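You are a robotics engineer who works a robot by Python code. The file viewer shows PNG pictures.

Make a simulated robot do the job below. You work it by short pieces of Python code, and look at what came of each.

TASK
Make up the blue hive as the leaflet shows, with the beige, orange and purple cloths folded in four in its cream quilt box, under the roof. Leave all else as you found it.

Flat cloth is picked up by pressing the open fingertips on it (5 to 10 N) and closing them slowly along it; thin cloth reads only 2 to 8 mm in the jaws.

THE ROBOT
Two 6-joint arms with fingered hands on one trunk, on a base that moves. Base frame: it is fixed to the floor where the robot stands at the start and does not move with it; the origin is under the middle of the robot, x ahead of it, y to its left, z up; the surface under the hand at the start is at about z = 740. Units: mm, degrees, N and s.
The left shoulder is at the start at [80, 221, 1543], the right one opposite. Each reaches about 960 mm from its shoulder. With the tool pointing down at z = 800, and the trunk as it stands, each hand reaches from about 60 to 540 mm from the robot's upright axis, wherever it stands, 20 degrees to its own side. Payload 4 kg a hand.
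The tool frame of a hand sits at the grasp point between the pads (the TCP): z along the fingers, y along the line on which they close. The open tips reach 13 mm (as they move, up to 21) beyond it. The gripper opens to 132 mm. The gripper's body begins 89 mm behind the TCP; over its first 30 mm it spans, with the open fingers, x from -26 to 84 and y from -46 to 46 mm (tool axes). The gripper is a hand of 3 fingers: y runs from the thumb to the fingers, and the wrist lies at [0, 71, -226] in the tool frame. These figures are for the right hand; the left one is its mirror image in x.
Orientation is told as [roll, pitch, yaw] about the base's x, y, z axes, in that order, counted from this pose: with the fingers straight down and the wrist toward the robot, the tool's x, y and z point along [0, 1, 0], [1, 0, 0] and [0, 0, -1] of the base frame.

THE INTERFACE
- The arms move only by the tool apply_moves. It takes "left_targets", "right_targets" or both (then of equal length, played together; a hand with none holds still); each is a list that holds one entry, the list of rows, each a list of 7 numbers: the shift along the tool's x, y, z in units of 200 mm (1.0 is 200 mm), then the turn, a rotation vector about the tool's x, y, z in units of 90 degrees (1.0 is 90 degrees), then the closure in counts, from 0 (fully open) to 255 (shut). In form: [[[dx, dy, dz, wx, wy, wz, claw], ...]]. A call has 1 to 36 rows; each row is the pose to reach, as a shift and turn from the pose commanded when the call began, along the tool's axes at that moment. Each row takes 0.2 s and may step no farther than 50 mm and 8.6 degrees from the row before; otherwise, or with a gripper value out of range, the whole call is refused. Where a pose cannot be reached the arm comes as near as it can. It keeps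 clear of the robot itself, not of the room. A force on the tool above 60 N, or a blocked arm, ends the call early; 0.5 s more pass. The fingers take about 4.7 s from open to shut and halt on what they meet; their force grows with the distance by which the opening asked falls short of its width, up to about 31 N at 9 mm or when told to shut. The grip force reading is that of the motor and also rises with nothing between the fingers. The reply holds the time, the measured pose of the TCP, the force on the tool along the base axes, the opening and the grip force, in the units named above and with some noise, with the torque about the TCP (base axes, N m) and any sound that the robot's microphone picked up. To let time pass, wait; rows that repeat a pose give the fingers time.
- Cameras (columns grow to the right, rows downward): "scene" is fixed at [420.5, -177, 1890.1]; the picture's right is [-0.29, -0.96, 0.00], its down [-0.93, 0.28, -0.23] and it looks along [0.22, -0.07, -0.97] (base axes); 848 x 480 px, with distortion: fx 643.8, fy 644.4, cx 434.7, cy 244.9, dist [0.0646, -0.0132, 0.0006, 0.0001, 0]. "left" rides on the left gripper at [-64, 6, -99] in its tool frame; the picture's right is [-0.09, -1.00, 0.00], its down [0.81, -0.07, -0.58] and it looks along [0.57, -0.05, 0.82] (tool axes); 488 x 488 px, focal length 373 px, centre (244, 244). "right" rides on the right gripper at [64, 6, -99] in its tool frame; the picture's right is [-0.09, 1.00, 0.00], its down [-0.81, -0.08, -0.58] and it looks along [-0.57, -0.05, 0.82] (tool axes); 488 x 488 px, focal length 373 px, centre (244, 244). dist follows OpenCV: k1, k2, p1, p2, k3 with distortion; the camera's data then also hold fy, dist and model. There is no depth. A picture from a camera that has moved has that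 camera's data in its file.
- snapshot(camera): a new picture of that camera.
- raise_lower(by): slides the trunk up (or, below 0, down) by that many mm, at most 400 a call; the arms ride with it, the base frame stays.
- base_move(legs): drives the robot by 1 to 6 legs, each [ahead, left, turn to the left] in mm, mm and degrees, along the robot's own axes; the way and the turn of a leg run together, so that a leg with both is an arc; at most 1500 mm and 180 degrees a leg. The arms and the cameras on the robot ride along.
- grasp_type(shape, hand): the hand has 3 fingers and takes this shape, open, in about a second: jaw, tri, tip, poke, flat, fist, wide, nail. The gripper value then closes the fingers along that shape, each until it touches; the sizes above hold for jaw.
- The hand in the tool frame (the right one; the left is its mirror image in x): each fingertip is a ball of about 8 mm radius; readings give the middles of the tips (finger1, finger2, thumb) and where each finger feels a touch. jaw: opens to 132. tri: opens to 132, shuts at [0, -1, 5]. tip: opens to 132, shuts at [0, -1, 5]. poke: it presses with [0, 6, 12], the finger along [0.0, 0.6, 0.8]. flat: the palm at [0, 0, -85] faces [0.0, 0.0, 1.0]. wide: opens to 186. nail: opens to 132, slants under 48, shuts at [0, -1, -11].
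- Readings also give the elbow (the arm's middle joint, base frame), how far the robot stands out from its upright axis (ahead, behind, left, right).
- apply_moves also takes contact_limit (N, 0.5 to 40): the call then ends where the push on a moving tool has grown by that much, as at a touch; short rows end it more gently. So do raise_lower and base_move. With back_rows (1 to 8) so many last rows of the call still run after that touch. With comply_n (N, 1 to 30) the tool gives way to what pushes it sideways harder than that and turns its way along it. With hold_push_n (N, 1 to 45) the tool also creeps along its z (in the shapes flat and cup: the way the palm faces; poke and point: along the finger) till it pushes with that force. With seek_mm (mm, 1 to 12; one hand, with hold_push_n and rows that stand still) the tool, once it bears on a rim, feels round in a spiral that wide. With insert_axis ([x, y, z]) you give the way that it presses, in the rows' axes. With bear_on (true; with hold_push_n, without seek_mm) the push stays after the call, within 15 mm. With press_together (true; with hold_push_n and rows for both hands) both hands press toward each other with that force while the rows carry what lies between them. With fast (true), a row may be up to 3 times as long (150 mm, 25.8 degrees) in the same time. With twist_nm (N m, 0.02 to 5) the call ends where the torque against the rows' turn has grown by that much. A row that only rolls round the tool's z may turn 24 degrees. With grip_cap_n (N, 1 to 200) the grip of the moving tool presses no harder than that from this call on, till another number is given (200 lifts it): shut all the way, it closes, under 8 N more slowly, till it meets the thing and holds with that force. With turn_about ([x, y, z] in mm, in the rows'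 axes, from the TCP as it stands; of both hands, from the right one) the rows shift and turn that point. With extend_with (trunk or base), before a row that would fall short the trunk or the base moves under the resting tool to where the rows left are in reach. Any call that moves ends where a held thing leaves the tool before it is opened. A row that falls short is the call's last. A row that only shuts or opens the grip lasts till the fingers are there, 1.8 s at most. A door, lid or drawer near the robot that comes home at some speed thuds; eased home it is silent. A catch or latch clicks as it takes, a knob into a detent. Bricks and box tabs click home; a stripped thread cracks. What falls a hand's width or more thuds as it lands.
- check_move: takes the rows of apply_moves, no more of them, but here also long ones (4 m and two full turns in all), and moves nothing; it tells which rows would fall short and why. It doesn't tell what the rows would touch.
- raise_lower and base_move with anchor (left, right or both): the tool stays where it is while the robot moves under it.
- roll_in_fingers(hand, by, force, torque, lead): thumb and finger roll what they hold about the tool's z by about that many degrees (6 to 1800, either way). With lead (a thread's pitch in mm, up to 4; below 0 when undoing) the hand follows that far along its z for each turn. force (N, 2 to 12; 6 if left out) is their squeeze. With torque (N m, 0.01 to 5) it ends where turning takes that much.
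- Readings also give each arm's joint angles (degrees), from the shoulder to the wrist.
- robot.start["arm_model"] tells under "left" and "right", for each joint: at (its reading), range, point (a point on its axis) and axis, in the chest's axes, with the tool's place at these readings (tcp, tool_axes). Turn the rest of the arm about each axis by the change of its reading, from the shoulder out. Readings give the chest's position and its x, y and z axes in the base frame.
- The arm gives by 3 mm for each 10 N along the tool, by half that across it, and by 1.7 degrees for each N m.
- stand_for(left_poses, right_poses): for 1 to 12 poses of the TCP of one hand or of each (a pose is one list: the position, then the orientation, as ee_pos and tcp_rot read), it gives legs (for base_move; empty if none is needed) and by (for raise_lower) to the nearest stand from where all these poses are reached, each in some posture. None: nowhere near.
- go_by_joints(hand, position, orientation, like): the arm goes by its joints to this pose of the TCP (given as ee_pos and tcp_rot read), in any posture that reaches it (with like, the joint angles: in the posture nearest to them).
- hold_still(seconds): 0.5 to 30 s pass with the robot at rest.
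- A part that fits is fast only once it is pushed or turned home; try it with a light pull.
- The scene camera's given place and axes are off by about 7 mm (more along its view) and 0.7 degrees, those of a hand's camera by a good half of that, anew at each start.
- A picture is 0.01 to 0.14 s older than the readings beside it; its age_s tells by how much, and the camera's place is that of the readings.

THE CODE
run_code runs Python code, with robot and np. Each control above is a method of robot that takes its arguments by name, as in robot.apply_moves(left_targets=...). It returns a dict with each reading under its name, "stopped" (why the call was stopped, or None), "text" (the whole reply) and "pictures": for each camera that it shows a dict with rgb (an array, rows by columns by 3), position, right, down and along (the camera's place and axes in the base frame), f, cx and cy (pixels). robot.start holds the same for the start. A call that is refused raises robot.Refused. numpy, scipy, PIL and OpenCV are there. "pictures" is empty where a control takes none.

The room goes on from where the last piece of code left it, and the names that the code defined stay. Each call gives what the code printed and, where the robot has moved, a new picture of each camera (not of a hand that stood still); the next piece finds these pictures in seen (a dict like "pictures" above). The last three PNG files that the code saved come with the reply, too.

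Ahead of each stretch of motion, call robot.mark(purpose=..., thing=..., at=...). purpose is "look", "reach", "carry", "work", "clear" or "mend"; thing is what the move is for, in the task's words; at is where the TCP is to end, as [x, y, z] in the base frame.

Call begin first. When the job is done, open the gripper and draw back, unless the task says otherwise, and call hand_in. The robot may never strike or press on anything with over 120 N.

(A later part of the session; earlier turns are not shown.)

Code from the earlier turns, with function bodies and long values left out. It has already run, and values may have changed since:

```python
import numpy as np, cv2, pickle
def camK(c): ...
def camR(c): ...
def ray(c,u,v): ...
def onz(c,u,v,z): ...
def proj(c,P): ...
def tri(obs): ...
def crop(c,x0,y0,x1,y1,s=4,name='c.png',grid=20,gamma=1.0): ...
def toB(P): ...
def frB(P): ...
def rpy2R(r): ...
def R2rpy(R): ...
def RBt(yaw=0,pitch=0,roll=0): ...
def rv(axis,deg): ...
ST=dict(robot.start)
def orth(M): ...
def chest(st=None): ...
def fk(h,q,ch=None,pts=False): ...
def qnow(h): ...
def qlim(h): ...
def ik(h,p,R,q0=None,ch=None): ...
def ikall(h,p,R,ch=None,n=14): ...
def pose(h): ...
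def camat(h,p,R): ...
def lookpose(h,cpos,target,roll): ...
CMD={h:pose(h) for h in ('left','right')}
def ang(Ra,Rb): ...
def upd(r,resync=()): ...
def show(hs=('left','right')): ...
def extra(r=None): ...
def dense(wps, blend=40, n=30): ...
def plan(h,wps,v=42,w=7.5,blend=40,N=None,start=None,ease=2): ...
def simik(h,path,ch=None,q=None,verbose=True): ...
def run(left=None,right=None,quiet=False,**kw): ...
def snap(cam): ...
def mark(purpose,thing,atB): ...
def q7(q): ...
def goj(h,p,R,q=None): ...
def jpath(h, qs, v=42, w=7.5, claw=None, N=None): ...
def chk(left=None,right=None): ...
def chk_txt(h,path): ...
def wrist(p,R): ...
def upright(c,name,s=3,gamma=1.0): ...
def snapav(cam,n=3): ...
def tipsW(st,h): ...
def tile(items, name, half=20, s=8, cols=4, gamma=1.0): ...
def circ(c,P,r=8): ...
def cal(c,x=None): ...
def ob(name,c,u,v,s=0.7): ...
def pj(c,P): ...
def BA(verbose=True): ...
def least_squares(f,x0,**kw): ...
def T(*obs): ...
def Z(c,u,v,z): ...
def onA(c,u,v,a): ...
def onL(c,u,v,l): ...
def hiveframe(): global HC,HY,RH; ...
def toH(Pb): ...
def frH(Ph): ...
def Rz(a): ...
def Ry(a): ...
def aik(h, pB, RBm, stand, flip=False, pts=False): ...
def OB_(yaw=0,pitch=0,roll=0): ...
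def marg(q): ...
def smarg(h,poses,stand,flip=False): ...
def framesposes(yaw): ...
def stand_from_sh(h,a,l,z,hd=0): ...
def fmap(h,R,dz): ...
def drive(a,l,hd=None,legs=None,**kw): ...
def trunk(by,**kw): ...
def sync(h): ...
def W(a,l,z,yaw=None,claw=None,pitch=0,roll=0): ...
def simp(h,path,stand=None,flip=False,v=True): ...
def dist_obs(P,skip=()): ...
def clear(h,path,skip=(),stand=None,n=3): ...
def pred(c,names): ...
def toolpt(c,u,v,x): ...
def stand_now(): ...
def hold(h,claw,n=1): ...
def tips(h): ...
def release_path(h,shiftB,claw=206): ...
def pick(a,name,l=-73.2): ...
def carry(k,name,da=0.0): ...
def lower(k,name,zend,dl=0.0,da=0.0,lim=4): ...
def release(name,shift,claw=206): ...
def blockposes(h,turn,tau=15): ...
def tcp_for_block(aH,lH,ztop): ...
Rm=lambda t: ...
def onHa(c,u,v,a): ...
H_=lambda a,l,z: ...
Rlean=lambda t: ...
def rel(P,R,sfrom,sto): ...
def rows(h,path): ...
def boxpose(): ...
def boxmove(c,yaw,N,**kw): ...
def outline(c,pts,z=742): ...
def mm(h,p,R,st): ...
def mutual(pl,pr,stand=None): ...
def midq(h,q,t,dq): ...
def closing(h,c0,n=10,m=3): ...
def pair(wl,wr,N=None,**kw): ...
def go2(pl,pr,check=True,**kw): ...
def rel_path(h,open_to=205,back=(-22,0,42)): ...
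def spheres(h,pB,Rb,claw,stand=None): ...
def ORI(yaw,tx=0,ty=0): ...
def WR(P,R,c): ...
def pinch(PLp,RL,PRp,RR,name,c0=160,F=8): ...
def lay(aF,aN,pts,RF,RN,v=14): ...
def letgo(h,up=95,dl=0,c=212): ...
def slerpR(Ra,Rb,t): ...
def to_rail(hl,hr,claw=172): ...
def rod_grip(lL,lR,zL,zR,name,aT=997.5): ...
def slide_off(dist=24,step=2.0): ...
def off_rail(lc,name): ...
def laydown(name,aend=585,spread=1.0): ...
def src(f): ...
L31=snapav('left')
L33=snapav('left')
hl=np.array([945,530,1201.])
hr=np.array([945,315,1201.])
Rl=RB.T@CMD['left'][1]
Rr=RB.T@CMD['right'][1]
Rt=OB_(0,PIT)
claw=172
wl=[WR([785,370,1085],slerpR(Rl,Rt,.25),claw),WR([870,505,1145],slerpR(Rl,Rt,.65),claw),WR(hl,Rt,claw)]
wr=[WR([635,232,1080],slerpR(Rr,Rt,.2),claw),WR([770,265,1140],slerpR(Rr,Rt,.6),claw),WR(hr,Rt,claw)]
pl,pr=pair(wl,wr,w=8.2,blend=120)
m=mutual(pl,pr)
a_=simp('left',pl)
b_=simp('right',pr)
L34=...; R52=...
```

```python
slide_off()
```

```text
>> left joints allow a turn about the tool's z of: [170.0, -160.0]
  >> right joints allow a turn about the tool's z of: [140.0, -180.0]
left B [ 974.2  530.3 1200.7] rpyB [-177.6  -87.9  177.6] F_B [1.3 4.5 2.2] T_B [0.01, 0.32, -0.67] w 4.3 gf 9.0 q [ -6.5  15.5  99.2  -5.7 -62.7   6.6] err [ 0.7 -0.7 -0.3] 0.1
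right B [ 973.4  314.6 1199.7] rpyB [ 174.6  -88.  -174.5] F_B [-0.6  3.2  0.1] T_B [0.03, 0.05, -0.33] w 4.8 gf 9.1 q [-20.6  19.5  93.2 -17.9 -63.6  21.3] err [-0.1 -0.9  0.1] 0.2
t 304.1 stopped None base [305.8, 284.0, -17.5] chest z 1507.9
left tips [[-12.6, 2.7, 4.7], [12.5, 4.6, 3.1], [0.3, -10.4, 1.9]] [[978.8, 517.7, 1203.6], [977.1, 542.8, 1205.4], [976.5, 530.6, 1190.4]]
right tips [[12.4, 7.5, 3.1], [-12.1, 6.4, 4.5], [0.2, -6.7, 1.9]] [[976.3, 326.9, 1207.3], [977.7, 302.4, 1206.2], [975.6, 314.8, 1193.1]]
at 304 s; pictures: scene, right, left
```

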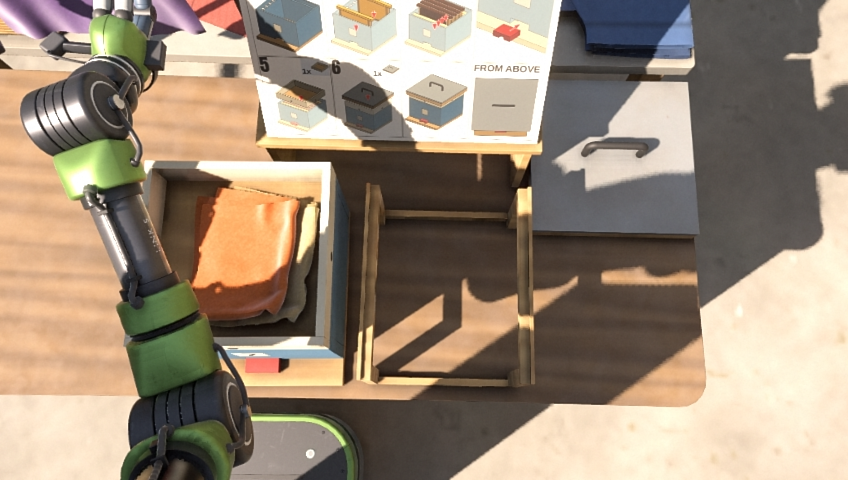

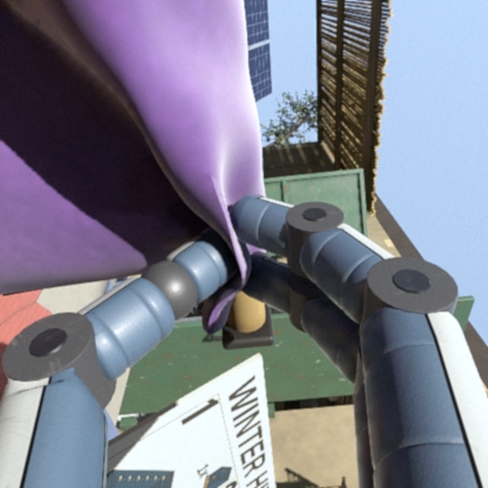

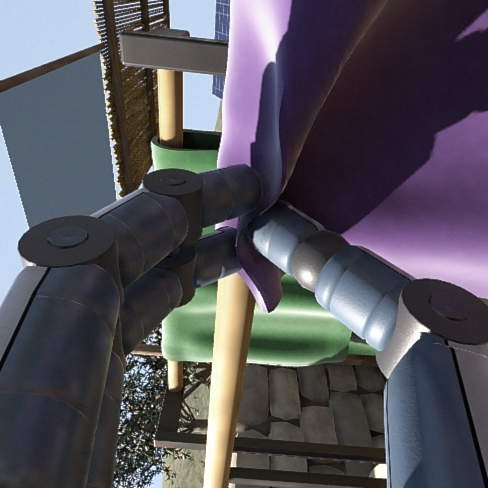

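```python
sync('left'); sync('right')
run(left=hold('left',255,2),right=hold('right',255,2),grip_cap_n=200,quiet=True); print(ST['left_width'],ST['right_width'],ST['left_grasp_force'])
a=toB(CMD['left'][0]); b=toB(CMD['right'][0]); hw=(a[1]-b[1])/2; c0=(a[1]+b[1])/2
mark('carry','purple cloth',(800,c0-hw,1222))
def wp(s): return [W(935,c0+s*hw,1225,0,255,-88),W(800,c0+s*(hw+1),1222,0,255,-80)]
pl,pr=pair(wp(1),wp(-1),v=24,w=6,blend=50)
go2(pl,pr)
L35=snapav('left'); R53=snapav('right'); S51=snapav('scene')
```

```text
3.6 4.8 30.9
left n 10 margin 14.6 jump 5.0 min [ -9.7  -0.9  99.4  -6.1 -91.9   6.2] max [ -6.7  15.7 132.4  -5.4 -63.8   7.1]
right n 10 margin 20.8 jump 5.0 min [-29.1   4.7  93.7 -18.4 -94.2  19.7] max [-20.5  19.5 125.9 -16.9 -64.7  21.9]
mutual 38 (1, 'cam', 'cam')
  >> left joints allow a turn about the tool's z of: [180.0, -150.0]
  >> right joints allow a turn about the tool's z of: [130.0, -210.0]
left B [ 799.8  531.1 1222.4] rpyB [ -0.5 -80.1   0.4] F_B [1.4 3.9 1.9] T_B [-0.1, 0.35, -0.55] w 3.1 gf 31.3 q [ -9.5  -1.4 133.1  -5.9 -92.    7. ] err [-0.2 -0.2  0.4] 0.2
right B [ 800.3  314.3 1221. ] rpyB [ -0.6 -80.2   0.5] F_B [-0.2  2.5  0.5] T_B [-0.02, 0.13, -0.22] w 4.8 gf 30.7 q [-29.7   4.4 126.1 -18.8 -93.9  22.2] err [ 0.3  0.8 -1. ] 0.2
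t 308.3 stopped None base [305.7, 284.0, -17.5] chest z 1507.9
at 309 s; pictures: scene, right, left
```

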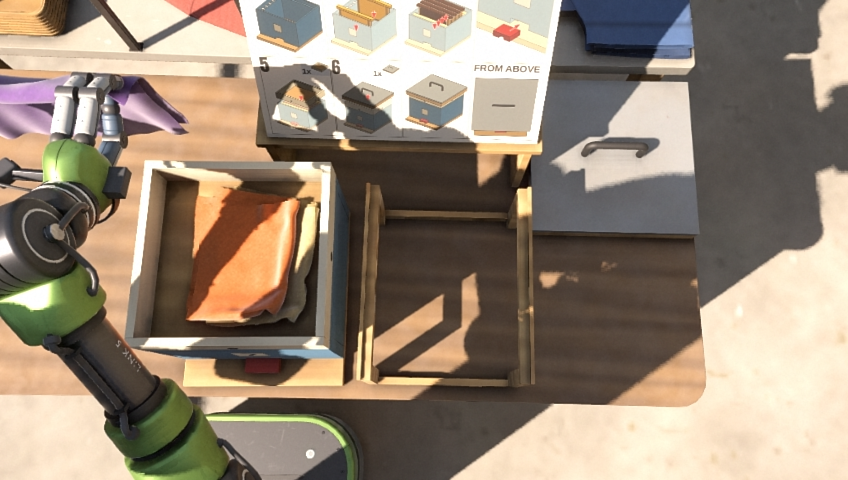

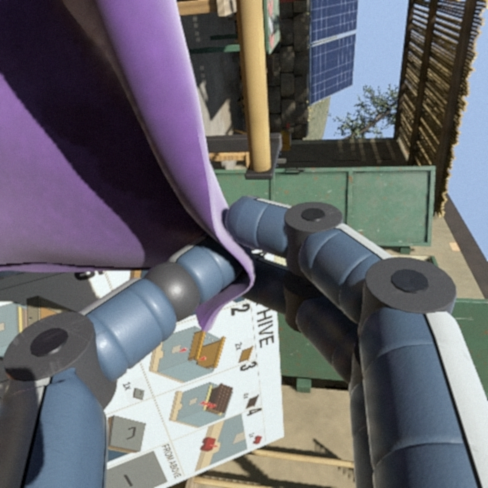

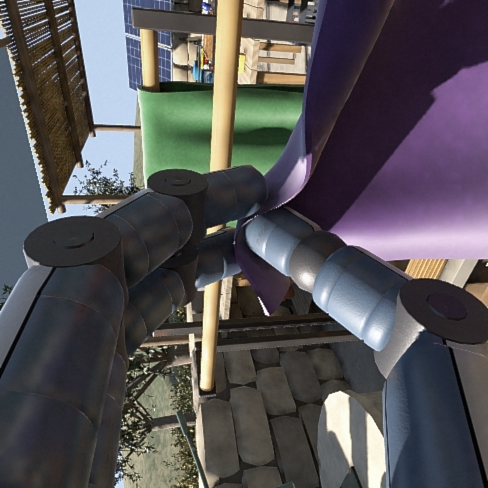

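```python
crop(S51,0,50,220,160,5,'/tmp/a.png')
```

```text
at 309 s; pictures: a.png
```

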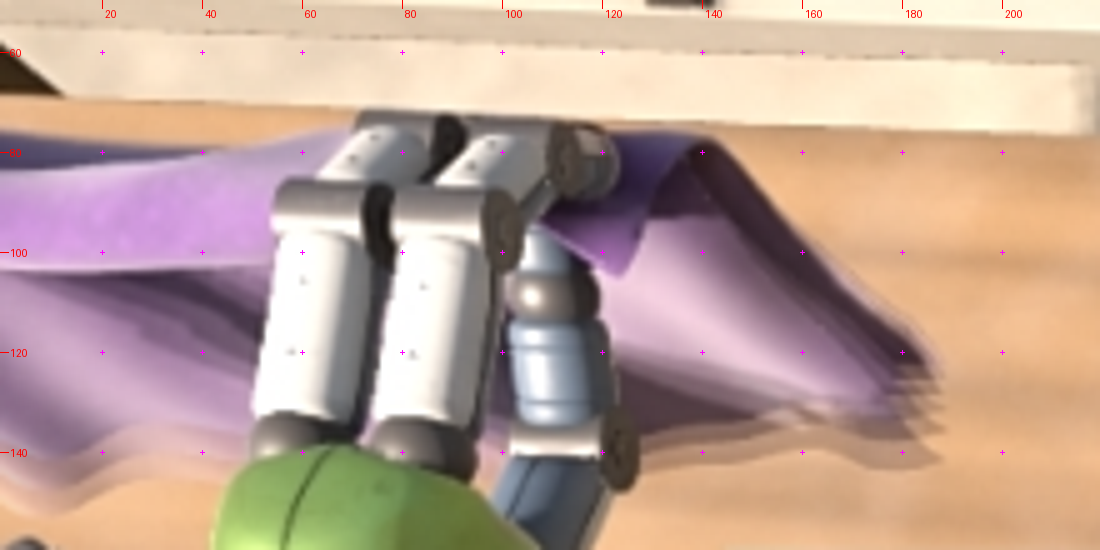

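```python
lc=660
s=stand_now()
mark('carry','purple cloth',(810,lc-108,975))
drive(s[0],lc+12)
a=toB(CMD['left'][0]); b=toB(CMD['right'][0]); hw=(a[1]-b[1])/2; c0=(a[1]+b[1])/2; print(a,b)
def wp(s): return [W(795,(c0*.35+lc*.65)+s*(hw+1),1090,0,255,-64),W(810,lc+s*(hw+1),975,0,255,-52)]
pl,pr=pair(wp(1),wp(-1),v=24,w=6,blend=50)
clear('left',pl); clear('right',pr)
go2(pl,pr)
L36=snapav('left'); R54=snapav('right'); S52=snapav('scene')
```

```text
left B [ 797.9  852.1 1222.3] rpyB [ -0.8 -80.1   1.1] F_B [1.2 4.3 2.1] T_B [-0.12, 0.35, -0.6] w 3.1 gf 31.3 q [ -9.5  -1.4 133.2  -6.  -92.    7. ] err [-0.2 -0.2  0.4] 0.2
right B [ 799.5  635.5 1221.7] rpyB [ -0.9 -80.2   1.2] F_B [-0.9  2.1  0.1] T_B [-0.03, 0.05, -0.16] w 4.8 gf 31.3 q [-29.8   4.3 126.2 -18.9 -94.   22.2] err [ 0.3  0.8 -1. ] 0.2
t 311.7 stopped None base [397.2, 583.7, -17.3] chest z 1507.9
stand [ 194.8  678.6    0.4 1507.9]
[ 798.1  852.3 1221.9] [ 799.2  634.7 1222.7]
left clear [(('rod', 'tip'), 172, 1), (('rod', 'fing'), 183, 3), (('bench', 'fing'), 212, 12)]
right clear [(('hive', 'gbox'), 137, 12), (('hive', 'palm'), 149, 12), (('hive', 'fing'), 157, 12)]
left n 13 margin 15.2 jump 4.0 min [-18.6  -1.3  95.7  -7.  -93.3   7.4] max [ -9.8   5.8 131.8  -3.7 -90.1  17.8]
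right n 13 margin 20.8 jump 4.0 min [-28.8   0.5  98.2 -17.9 -94.2  12.8] max [-12.7   4.6 125.5  -2.7 -90.2  21.7]
mutual 40 (0, 'cam', 'cam')
  >> left joints allow a turn about the tool's z of: [200.0, -140.0]
  >> right joints allow a turn about the tool's z of: [140.0, -190.0]
left B [809.6 768.  976.1] rpyB [  0.1 -52.2  -0.1] F_B [0.8 2.1 1.6] T_B [-0.15, 0.28, -0.18] w 3.1 gf 30.9 q [-18.8   5.   96.9  -3.9 -90.2  17.9] err [-0.4 -1.8  1.1] 0.2
right B [810.9 549.6 974.3] rpyB [ -0.4 -52.2   0.3] F_B [-0.1  2.3  0.8] T_B [-0.19, 0.12, -0.12] w 4.8 gf 31.4 q [-13.1   3.2  98.8  -3.1 -90.1  13.1] err [ 0.9 -0.6 -0.7] 0.3
t 315.1 stopped None base [397.2, 583.6, -17.3] chest z 1507.9
at 316 s; pictures: scene, right, left
```

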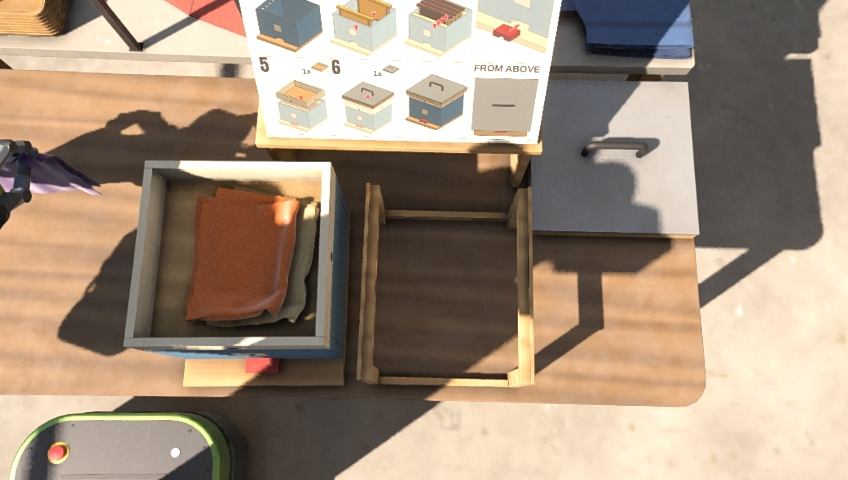

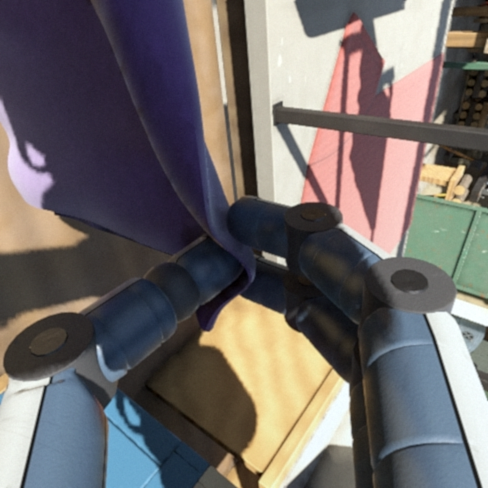

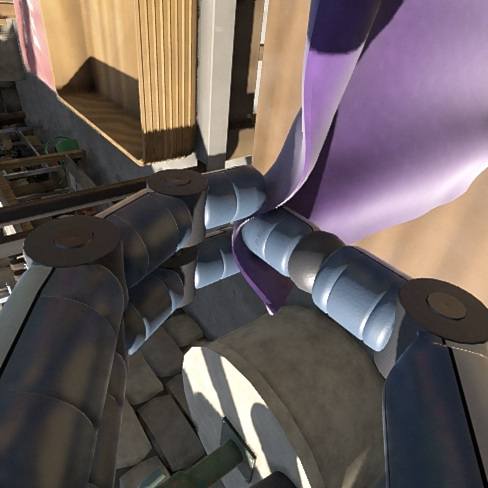

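```python
laydown('purple cloth')
L37=snapav('left'); R55=snapav('right'); S53=snapav('scene')
```

```text
left n 18 margin 25.4 jump 3.0 min [-28.4 -11.8  84.3  -3.7 -89.6  17.8] max [-18.4   5.8  95.3   3.4 -78.7  27.2]
right n 18 margin 25.6 jump 3.0 min [-20.7 -14.5  86.5  -3.  -89.4  13.1] max [-12.8   3.9  97.2   2.6 -78.6  20.4]
mutual 40 (0, 'cam', 'cam')
  >> left joints allow a turn about the tool's z of: [210.0, -120.0]
  >> right joints allow a turn about the tool's z of: [130.0, -200.0]
left B [584.9 769.2 766.1] rpyB [  0.1 -33.1  -0.1] F_B [0.4 1.5 0.7] T_B [-0.17, 0.08, -0.08] w 3.1 gf 31.0 q [-28.8 -12.3  84.7   3.2 -78.5  27.5] err [-0.1  0.1  0.1] 0.1
right B [585.4 549.2 765.8] rpyB [  0.4 -33.1  -0.1] F_B [0.7 1.2 0.6] T_B [-0.09, 0.16, 0.0] w 4.8 gf 30.7 q [-20.6 -14.9  86.8   2.8 -78.3  20.2] err [ 0.4  0.6 -0.2] 0.4
t 320.0 stopped None base [397.2, 583.6, -17.3] chest z 1507.8
at 321 s; pictures: scene, right, left
```

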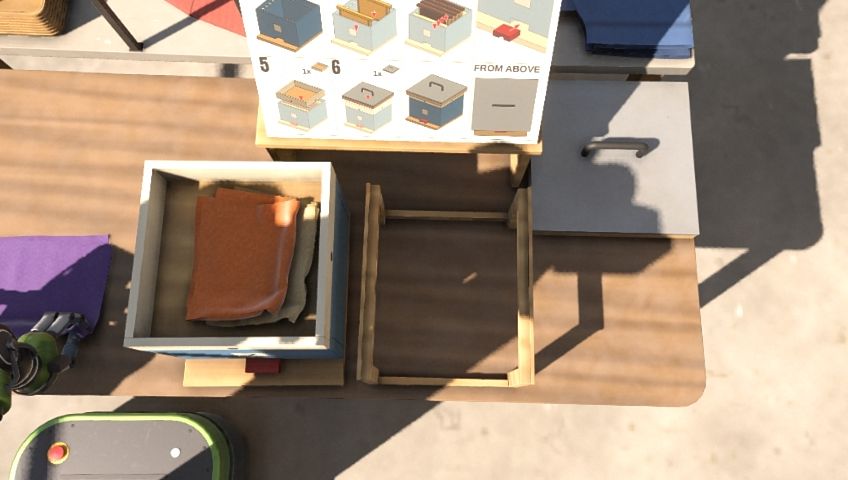

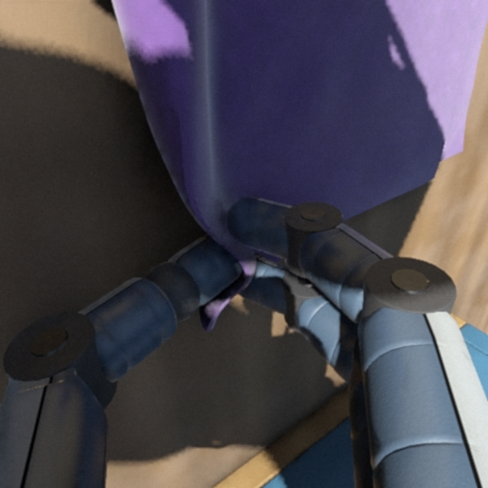

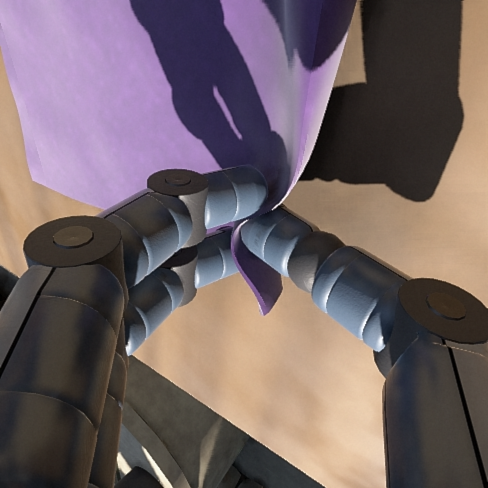

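```python
sync('left'); sync('right')
mark('clear','purple cloth',(563,549,808))
run(left=rel_path('left',200),right=rel_path('right',200))
L38=snapav('left'); R56=snapav('right'); S54=snapav('scene')
```

```text
>> left joints allow a turn about the tool's z of: [220.0, -120.0]
  >> right joints allow a turn about the tool's z of: [130.0, -210.0]
left B [562.5 769.2 807.8] rpyB [  0.1 -33.1  -0.1] F_B [0.2 0.9 0.2] T_B [-0.08, 0.04, -0.04] w 35.5 gf 0.1 q [-31.1 -17.3  96.2   3.5 -84.9  30.2] err [-0.5  0.1 -0.3] 0.0
right B [562.9 549.2 808. ] rpyB [  0.4 -33.1  -0. ] F_B [ 0.5  1.3 -0.2] T_B [-0.14, 0.1, -0.02] w 35.3 gf 0.1 q [-22.6 -20.2  98.4   3.  -84.5  22.4] err [-0.6  0.   0.2] 0.1
t 323.2 stopped None base [397.2, 583.6, -17.3] chest z 1507.8
at 323 s; pictures: scene, right, left
```

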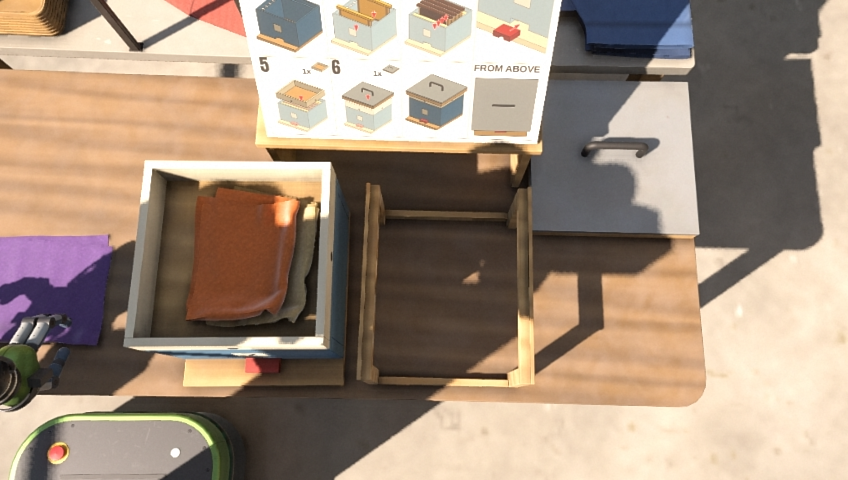

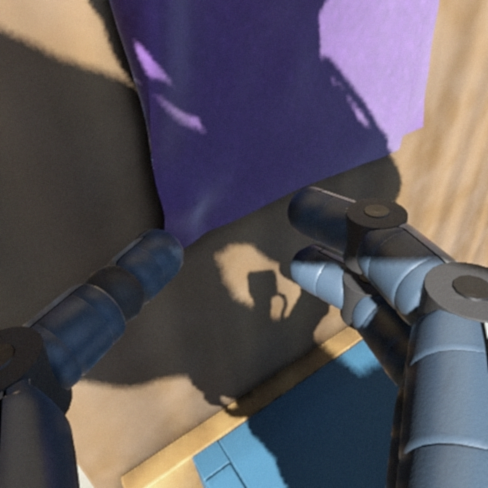

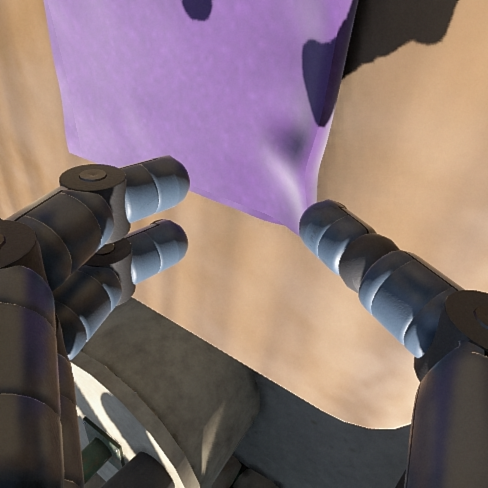

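```python
for nm,c,pts in (('L',L38,[(67,150),(45,0),(190,191),(298,232),(320,190),(360,0)]),('R',R56,[(423,127),(399,148),(439,0),(300,189),(184,248),(128,80)]),('S',S54,[(109,235),(98,344),(0,237)])):
    for p in pts:
        print(nm,p,np.round(Z(c,p[0],p[1],744),1))
crop(R56,330,0,470,200,4,'/tmp/a.png',gamma=1.3); crop(L38,20,0,160,200,4,'/tmp/b.png',gamma=1.3)
```

```text
L (67, 150) [746.8 812.8 744. ]
L (45, 0) [740.8 723.5 744. ]
L (190, 191) [636.  805.9 744. ]
L (298, 232) [567.  804.4 744. ]
L (320, 190) [560.8 778.9 744. ]
L (360, 0) [562.1 706.7 744. ]
R (423, 127) [752.7 533.2 744. ]
R (399, 148) [729.7 524.6 744. ]
R (439, 0) [745.5 607.1 744. ]
R (300, 189) [643.2 524.  744. ]
R (184, 248) [566.9 517.3 744. ]
R (128, 80) [559.7 598.5 744. ]
S (109, 235) [754.4 530.8 744. ]
S (98, 344) [560.8 521.3 744. ]
S (0, 237) [746.6 716.6 744. ]
at 323 s; pictures: a.png, b.png
```

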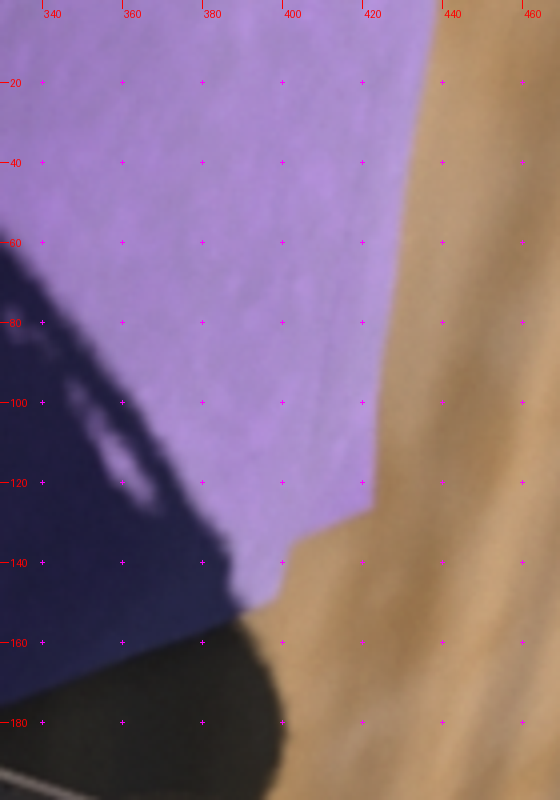

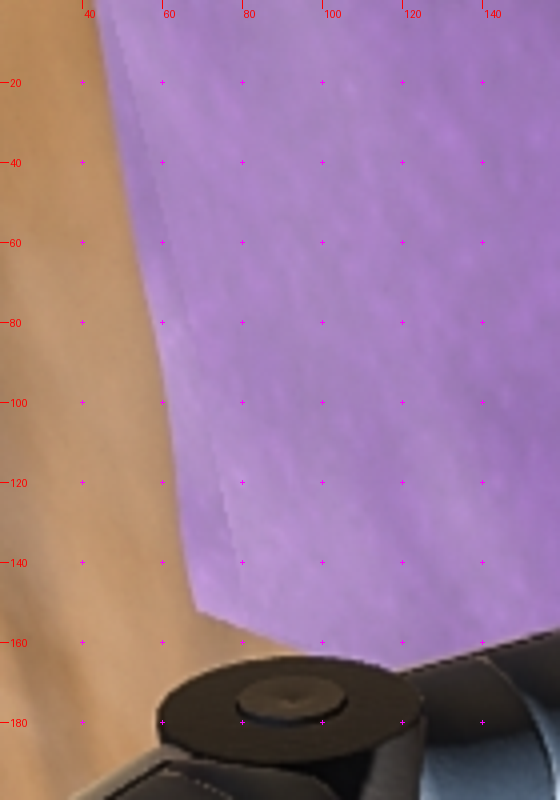

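```python
mid=665.5
PF=np.array([716,668.,759]); PN=np.array([587,664.5,759])
wl=[WR([650,749,815],OB_(42,-16),170),WR(PF+[0,0,38],ORI(80,-1.2),160)]
wr=[WR([560,549,815],OB_(-58,-14),175),WR([570,mid-80,805],ORI(-114,-1.2),165),WR(PN+[0,0,38],ORI(-118,-1.2),160)]
pl,pr=pair(wl,wr,w=8.2,blend=60)
print(len(pl)); m=mutual(pl,pr); clear('left',pl); c2=clear('right',pr,n=5)
if m>12 and c2>25:
    mark('reach','purple cloth',PN+[0,0,38]); go2(pl,pr)
    L39=snapav('left'); R57=snapav('right'); S55=snapav('scene')
```

```text
18
mutual 23 (17, 'palm', 'cam')
left clear [(('bench', 'tip'), 39, 0), (('bench', 'fing'), 46, 0), (('bench', 'palm'), 119, 0)]
right clear [(('bench', 'tip'), 39, 0), (('bench', 'fing'), 46, 0), (('hive', 'wrist'), 97, 13), (('hive', 'fore'), 111, 12), (('bench', 'palm'), 119, 0)]
left n 18 margin 22.1 jump 4.0 min [-30.3 -16.1  50.3   3.9 -92.9  30.6] max [-20.5  20.8  95.5  41.3 -69.1  85.5]
right n 18 margin 24.1 jump 11.0 min [-28.1 -19.2  85.9   3.7 -90.9  23.8] max [-13.5  -7.7  97.8  35.  -47.9 133.2]
mutual 23 (17, 'palm', 'cam')
  >> left joints allow a turn about the tool's z of: [50.0, -60.0]
  >> right joints allow a turn about the tool's z of: [20.0, -110.0]
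left B [716.1 668.5 796.1] rpyB [ 0.  -1.  80.1] F_B [ 0.5  0.4 -0.2] T_B [-0.05, 0.08, 0.0] w 47.3 gf 0.1 q [-20.6  19.7  51.9  41.4 -69.4  85.9] err [ 0.1  0.5 -0.9] 0.2
right B [587.4 664.2 797. ] rpyB [   0.2   -1.4 -118.1] F_B [ 0.3  0.4 -1.1] T_B [-0.05, 0.04, 0.0] w 47.0 gf 0.1 q [-28.7  -8.5  86.7  26.9 -47.5 134.2] err [ 0.4 -0.3  0. ] 0.3
t 327.5 stopped None base [397.2, 583.6, -17.3] chest z 1507.9
at 327 s; pictures: scene, right, left
```

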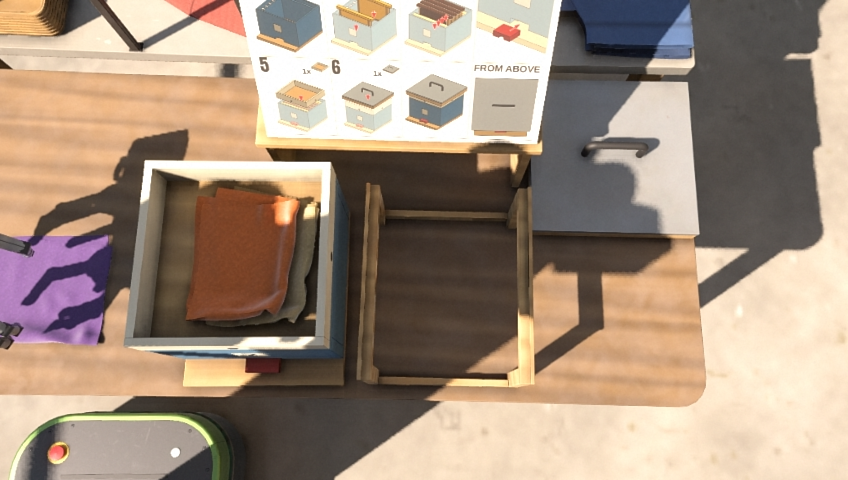

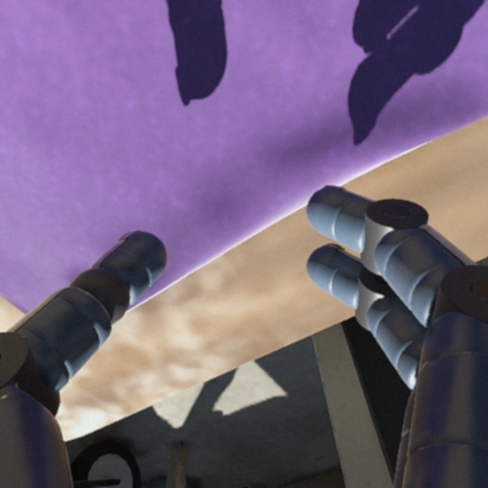

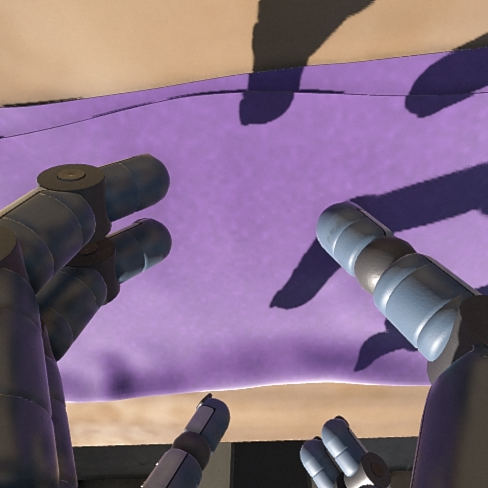

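```python
e=Z(L39,250,91,744); f_=Z(R57,240,243,744); print(e,Z(L39,250,73,744),f_)
PF=np.array([e[0]-24,668.,759]); PN=np.array([f_[0]+28,664.5,759]); print(PF,PN)
assert PF[0]-PN[0]>125
pinch(PF,ORI(80,-1.2),PN,ORI(-118,-1.2),'purple cloth',c0=156)
L40=snapav('left'); R58=snapav('right')
crop(L40,170,90,360,280,4,'/tmp/a.png',grid=False,gamma=0.7)
```

```text
[745.2 663.7 744. ] [751.6 663.3 744. ] [561.1 680.9 744. ]
[721.2 668.  759. ] [589.1 664.5 759. ]
left B [722.1 666.9 755.7] rpyB [-0.1 -0.8 80.1] F_B [-0.7  1.   8.7] T_B [0.01, -0.01, 0.02] w 49.9 gf 0.1 q [-20.4  28.3  29.8  46.1 -59.6  75.1] err [0. 0. 0.] 0.0
right B [589.8 665.5 754.8] rpyB [   0.1   -0.6 -118.1] F_B [-0.8 -0.7  9.3] T_B [-0.05, -0.1, -0.02] w 49.9 gf 0.1 q [-28.2  -5.6  76.1  32.1 -40.6 127.5] err [0. 0. 0.] 0.0
t 330.9 stopped None base [397.2, 583.6, -17.3] chest z 1508.0
left tips [[-11.8, 33.0, 4.8], [12.4, 33.1, 4.6], [-0.2, -34.3, 3.8]] [[739.4, 697.5, 751.4], [715.6, 701.7, 751.5], [716.4, 633.1, 751.4]]
right tips [[11.8, 33.6, 4.6], [-12.5, 32.8, 4.5], [0.2, -33.2, 3.7]] [[584.3, 630.3, 750.6], [563.3, 642.4, 750.6], [605.6, 694.7, 750.8]]
resync left
resync right
  >> left_mean force: [-1.92, 1.47, 7.92]
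  >> right_mean force: [1.79, -0.24, 8.12]
  >> left joints allow a turn about the tool's z of: [0.0, -60.0]
  >> right joints allow a turn about the tool's z of: [20.0, -110.0]
left B [721.8 667.  754.5] rpyB [ 0.  -0.9 80.1] F_B [-2.7  1.1  8.2] T_B [-0.09, 0.05, 0.01] w 4.6 gf 31.0 q [-20.5  28.6  29.   46.2 -59.4  74.9] err [0. 0. 0.] 0.0
right B [590.9 665.4 752.7] rpyB [   0.2   -0.6 -118.1] F_B [ 2.3 -0.3  7.2] T_B [-0.09, 0.0, -0.03] w 5.5 gf 31.0 q [-28.2  -5.3  75.5  32.3 -40.3 127.2] err [0. 0. 0.] 0.0
t 335.5 stopped None base [397.2, 583.6, -17.3] chest z 1508.0
left tips [[-11.9, 1.6, 4.3], [11.7, 3.1, 3.6], [0.2, -13.0, 1.8]] [[733.8, 666.6, 750.2], [710.8, 672.1, 750.9], [719.3, 654.3, 752.5]]
right tips [[12.1, -0.7, 2.2], [-12.1, -2.9, 3.4], [-0.2, -14.8, 2.5]] [[601.9, 660.3, 750.5], [581.5, 673.7, 749.2], [597.6, 678.6, 750.0]]
at 336 s; pictures: scene, right, left, a.png
```

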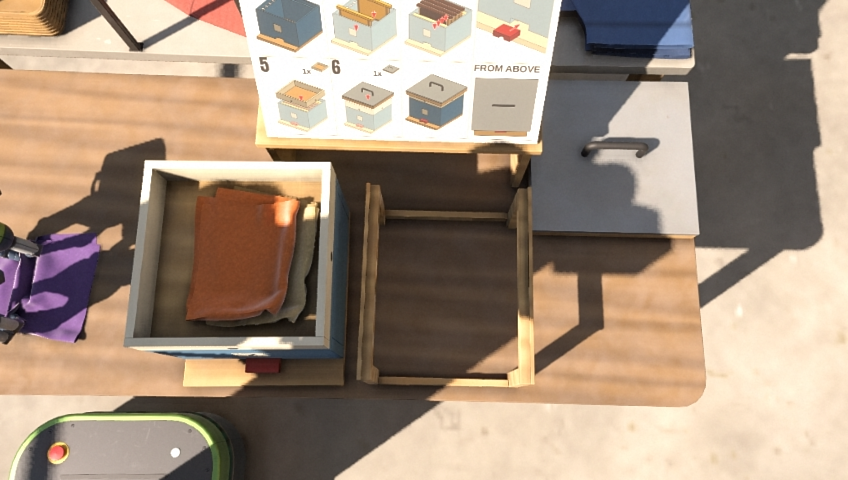

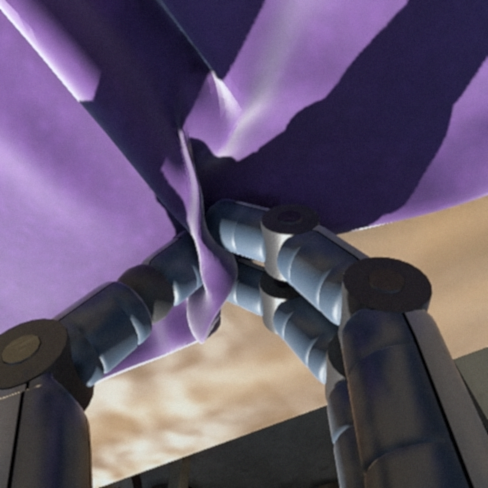

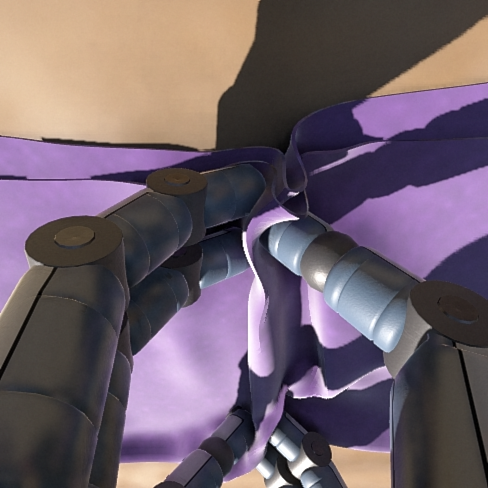

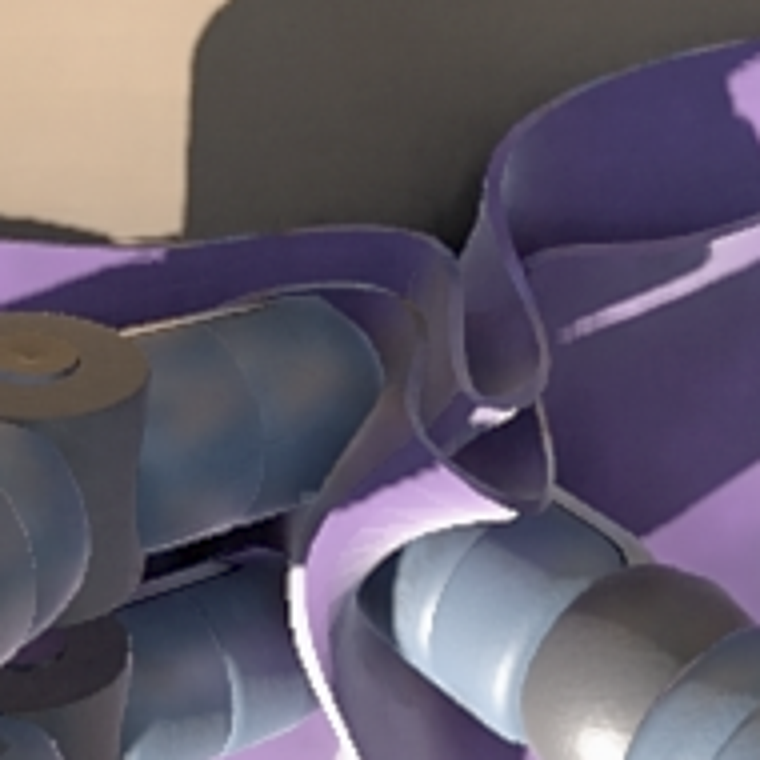

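```python
sync('left'); sync('right')
aF,aN=737,609
mark('work','purple cloth',(aN,666,1078))
pl,pr=pair([WR([722,667,800],ORI(81,-1),255),WR([729,666,930],ORI(83),255),WR([aF,665,1078],ORI(84),255)],
           [WR([592,665.5,799],ORI(-118,-1),255),WR([600,666,930],ORI(-117),255),WR([aN,666,1078],ORI(-116),255)],v=26,blend=30)
go2(pl,pr)
```

```text
left n 15 margin 8.7 jump 11.0 min [ -20.3   16.7   30.7   38.9 -103.6   76.2] max [-19.6  28.3  96.3  45.6 -60.4 118.2]
right n 15 margin 20.2 jump 6.0 min [-27.9  -9.1  76.4  23.  -92.4 127.7] max [-25.8  -0.7 126.8  31.8 -41.5 150.3]
mutual 21 (14, 'gbox', 'cam')
  >> left joints allow a turn about the tool's z of: [20.0, -60.0]
  >> right joints allow a turn about the tool's z of: [20.0, -40.0]
left B [ 736.9  664.  1075.6] rpyB [ 0.1 -0.5 83.7] F_B [-1.6  0.3 -0.9] T_B [-0.0, 0.01, -0.02] w 4.3 gf 31.1 q [ -20.2   21.3   97.3   39.5 -103.8  118.4] err [-0.1 -1.  -2.4] 0.6
right B [ 610.5  666.6 1073.6] rpyB [  -0.3   -0.2 -116.1] F_B [ 1.7  0.8 -1.4] T_B [-0.15, -0.02, -0.03] w 5.3 gf 30.8 q [-26.1  -1.4 127.   23.  -92.  150.6] err [ 1.5  0.6 -4.4] 0.4
t 339.1 stopped None base [397.2, 583.6, -17.3] chest z 1507.9
at 339 s; pictures: scene, right, left
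```

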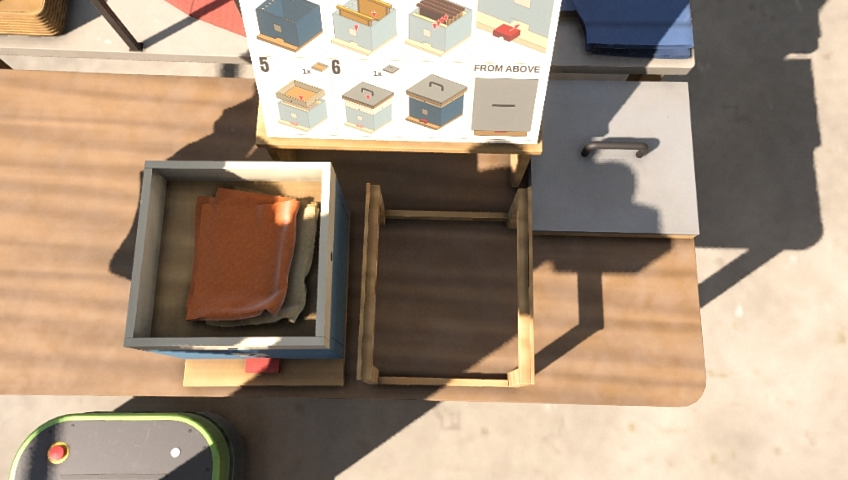

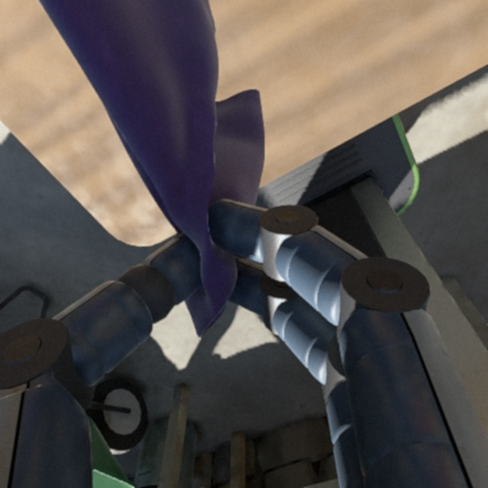

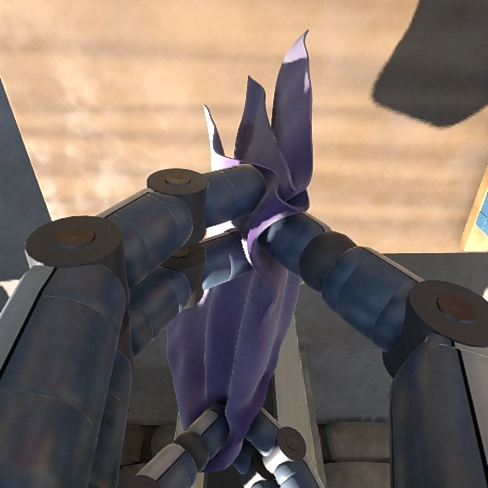

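```python
print(T((L33,122,84),(S55,201,197)), T((L33,389,73),(S55,299,198)), T((L33,160,321),(S55,187,318)), T((L33,148,26),(S55,217,189)))
s=stand_now(); print(s)
mark('carry','purple cloth',(aN,345,1078))
drive(s[0],s[1]-(665.5-342))
L41=snapav('left'); R59=snapav('right'); S56=snapav('scene')
```

```text
(array([758.4, 292. , 966.3]), [2.2, 2.2]) (array([761.7, 152.8, 959.9]), [1.0, 1.0]) (array([580.1, 297.2, 958.6]), [0.1, 0.1]) (array([781.2, 280.4, 938.2]), [1.7, 1.7])
(np.float64(195.42091750340762), np.float64(676.5133062902247), np.float64(0.3999999999999986), np.float64(1507.9))
left B [ 738.2  346.  1075.7] rpyB [ 0.1 -0.4 84.1] F_B [-1.   0.5  0.1] T_B [0.01, 0.1, -0.02] w 4.3 gf 30.4 q [ -20.2   21.4   97.3   39.6 -103.8  118.4] err [-0.1 -1.  -2.4] 0.6
right B [ 612.   347.8 1073.7] rpyB [  -0.3   -0.3 -115.8] F_B [ 1.9  0.2 -0.3] T_B [-0.07, 0.02, 0.0] w 5.3 gf 30.9 q [-26.1  -1.4 127.   23.  -92.  150.6] err [ 1.5  0.6 -4.4] 0.4
t 341.6 stopped None base [302.6, 271.1, -16.9] chest z 1507.9
stand [ 196.7  356.2    0.8 1507.9]
at 342 s; pictures: scene, right, left
```

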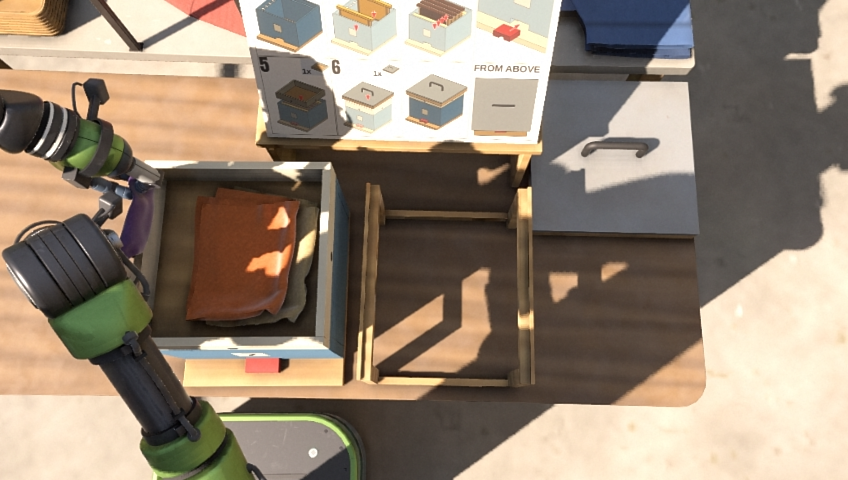

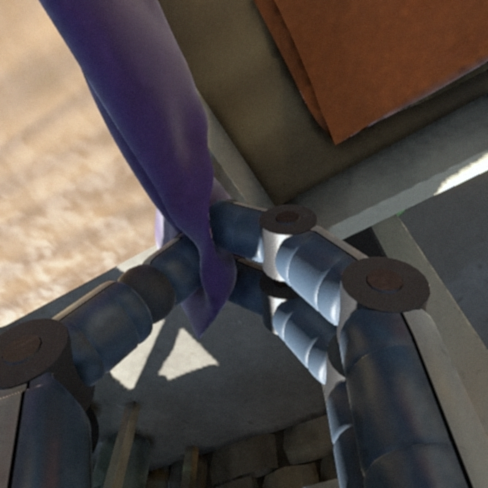

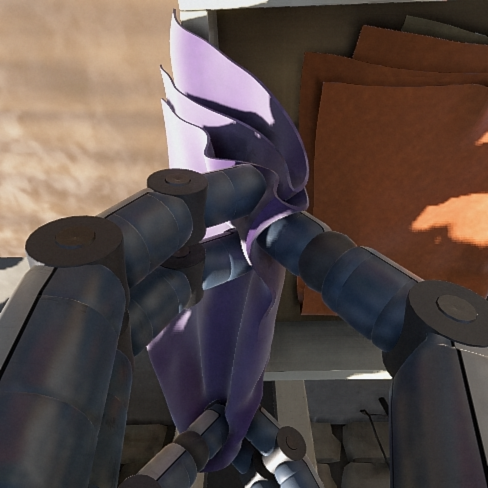

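```python
print(Z(L41,175,10,980),Z(L31,165,35,980))
mark('carry','purple cloth',(602,200,981))
lay(730,602,[(288,1030),(240,1001),(199,982)],ORI(84),ORI(-116))
L42=snapav('left'); R60=snapav('right'); S57=snapav('scene')
```

```text
[792.2 375.  980. ] [782.2 379.8 980. ]
left clear [(('leaf', 'cam'), 127, 14)]
right clear [(('rack', 'fing'), 132, 14)]
left n 15 margin 11.9 jump 3.0 min [ -34.8   21.6   70.6   35.3 -103.1  117.3] max [-20.1  28.   96.3  40.  -79.4 118.4]
right n 15 margin 19.7 jump 2.0 min [-25.4 -13.4 122.1  23.4 -92.3 121.6] max [  0.8  -1.3 127.3  35.3 -87.4 150. ]
mutual 21 (0, 'gbox', 'cam')
  >> left joints allow a turn about the tool's z of: [110.0, -50.0]
  >> right joints allow a turn about the tool's z of: [40.0, -40.0]
left B [728.6 196.1 978.9] rpyB [ 0.2 -0.6 83.6] F_B [-1.1  0.4 -0.4] T_B [0.01, 0.03, -0.01] w 4.3 gf 30.9 q [-35.1  27.4  71.2  34.8 -79.9 117.5] err [-1.4 -2.9 -3.1] 0.7
right B [602.9 198.7 977.6] rpyB [  -0.4   -0.2 -115.8] F_B [ 1.4  1.1 -0.2] T_B [-0.18, 0.04, -0.01] w 5.3 gf 30.9 q [  0.2 -13.7 121.7  35.2 -88.3 121.7] err [ 0.9 -1.3 -4.4] 0.5
t 346.7 stopped None base [302.5, 270.8, -16.9] chest z 1507.9
at 347 s; pictures: scene, right, left
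```

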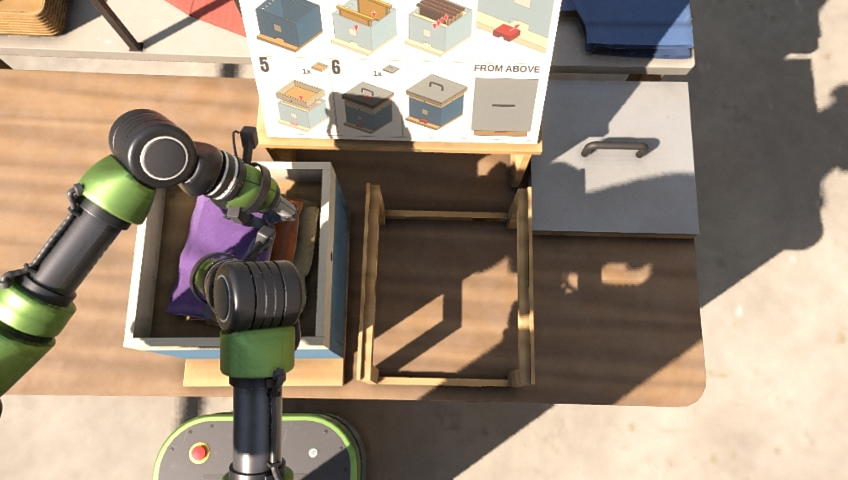

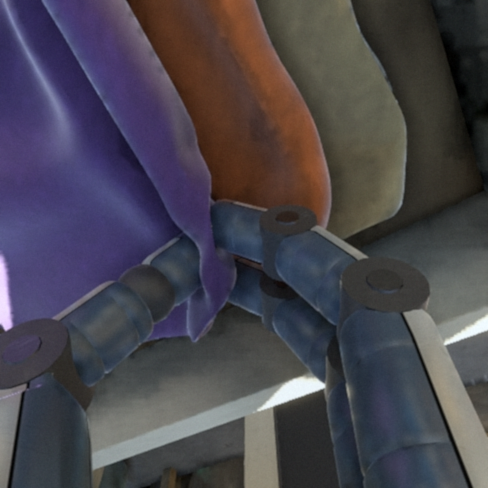

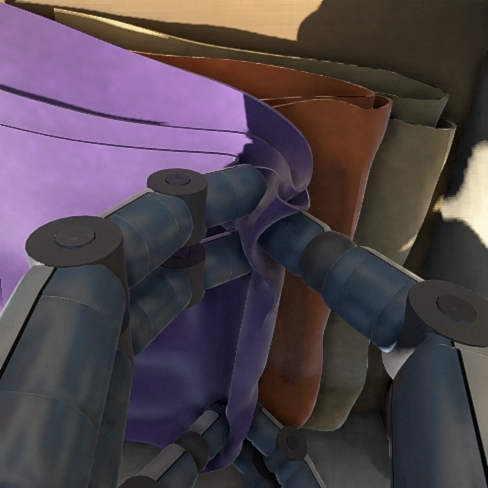

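```python
sync('left'); sync('right')
mark('clear','purple cloth',(602,240,1075))
run(left=letgo('left',95,45),right=letgo('right',95,40))
L43=snapav('left'); R61=snapav('right'); S58=snapav('scene')
```

```text
>> left joints allow a turn about the tool's z of: [30.0, -50.0]
  >> right joints allow a turn about the tool's z of: [30.0, -30.0]
left B [ 728.5  241.3 1073.8] rpyB [ 0.2 -0.6 83.6] F_B [-0.2  0.2 -0.3] T_B [-0.03, -0.03, 0.01] w 33.6 gf 0.1 q [-31.   26.3  89.1  35.8 -95.8 123.9] err [-0.1  0.2 -0.1] 0.0
right B [ 602.9  238.6 1072.8] rpyB [  -0.4   -0.2 -116.2] F_B [ 0.5  0.9 -1.3] T_B [-0.1, 0.06, -0.01] w 33.4 gf 0.1 q [ -7.8  -7.7 133.3  32.3 -98.7 137.7] err [-0.  -0.1  0.2] 0.4
t 349.5 stopped None base [302.5, 270.8, -16.9] chest z 1507.9
at 350 s; pictures: scene, right, left
```

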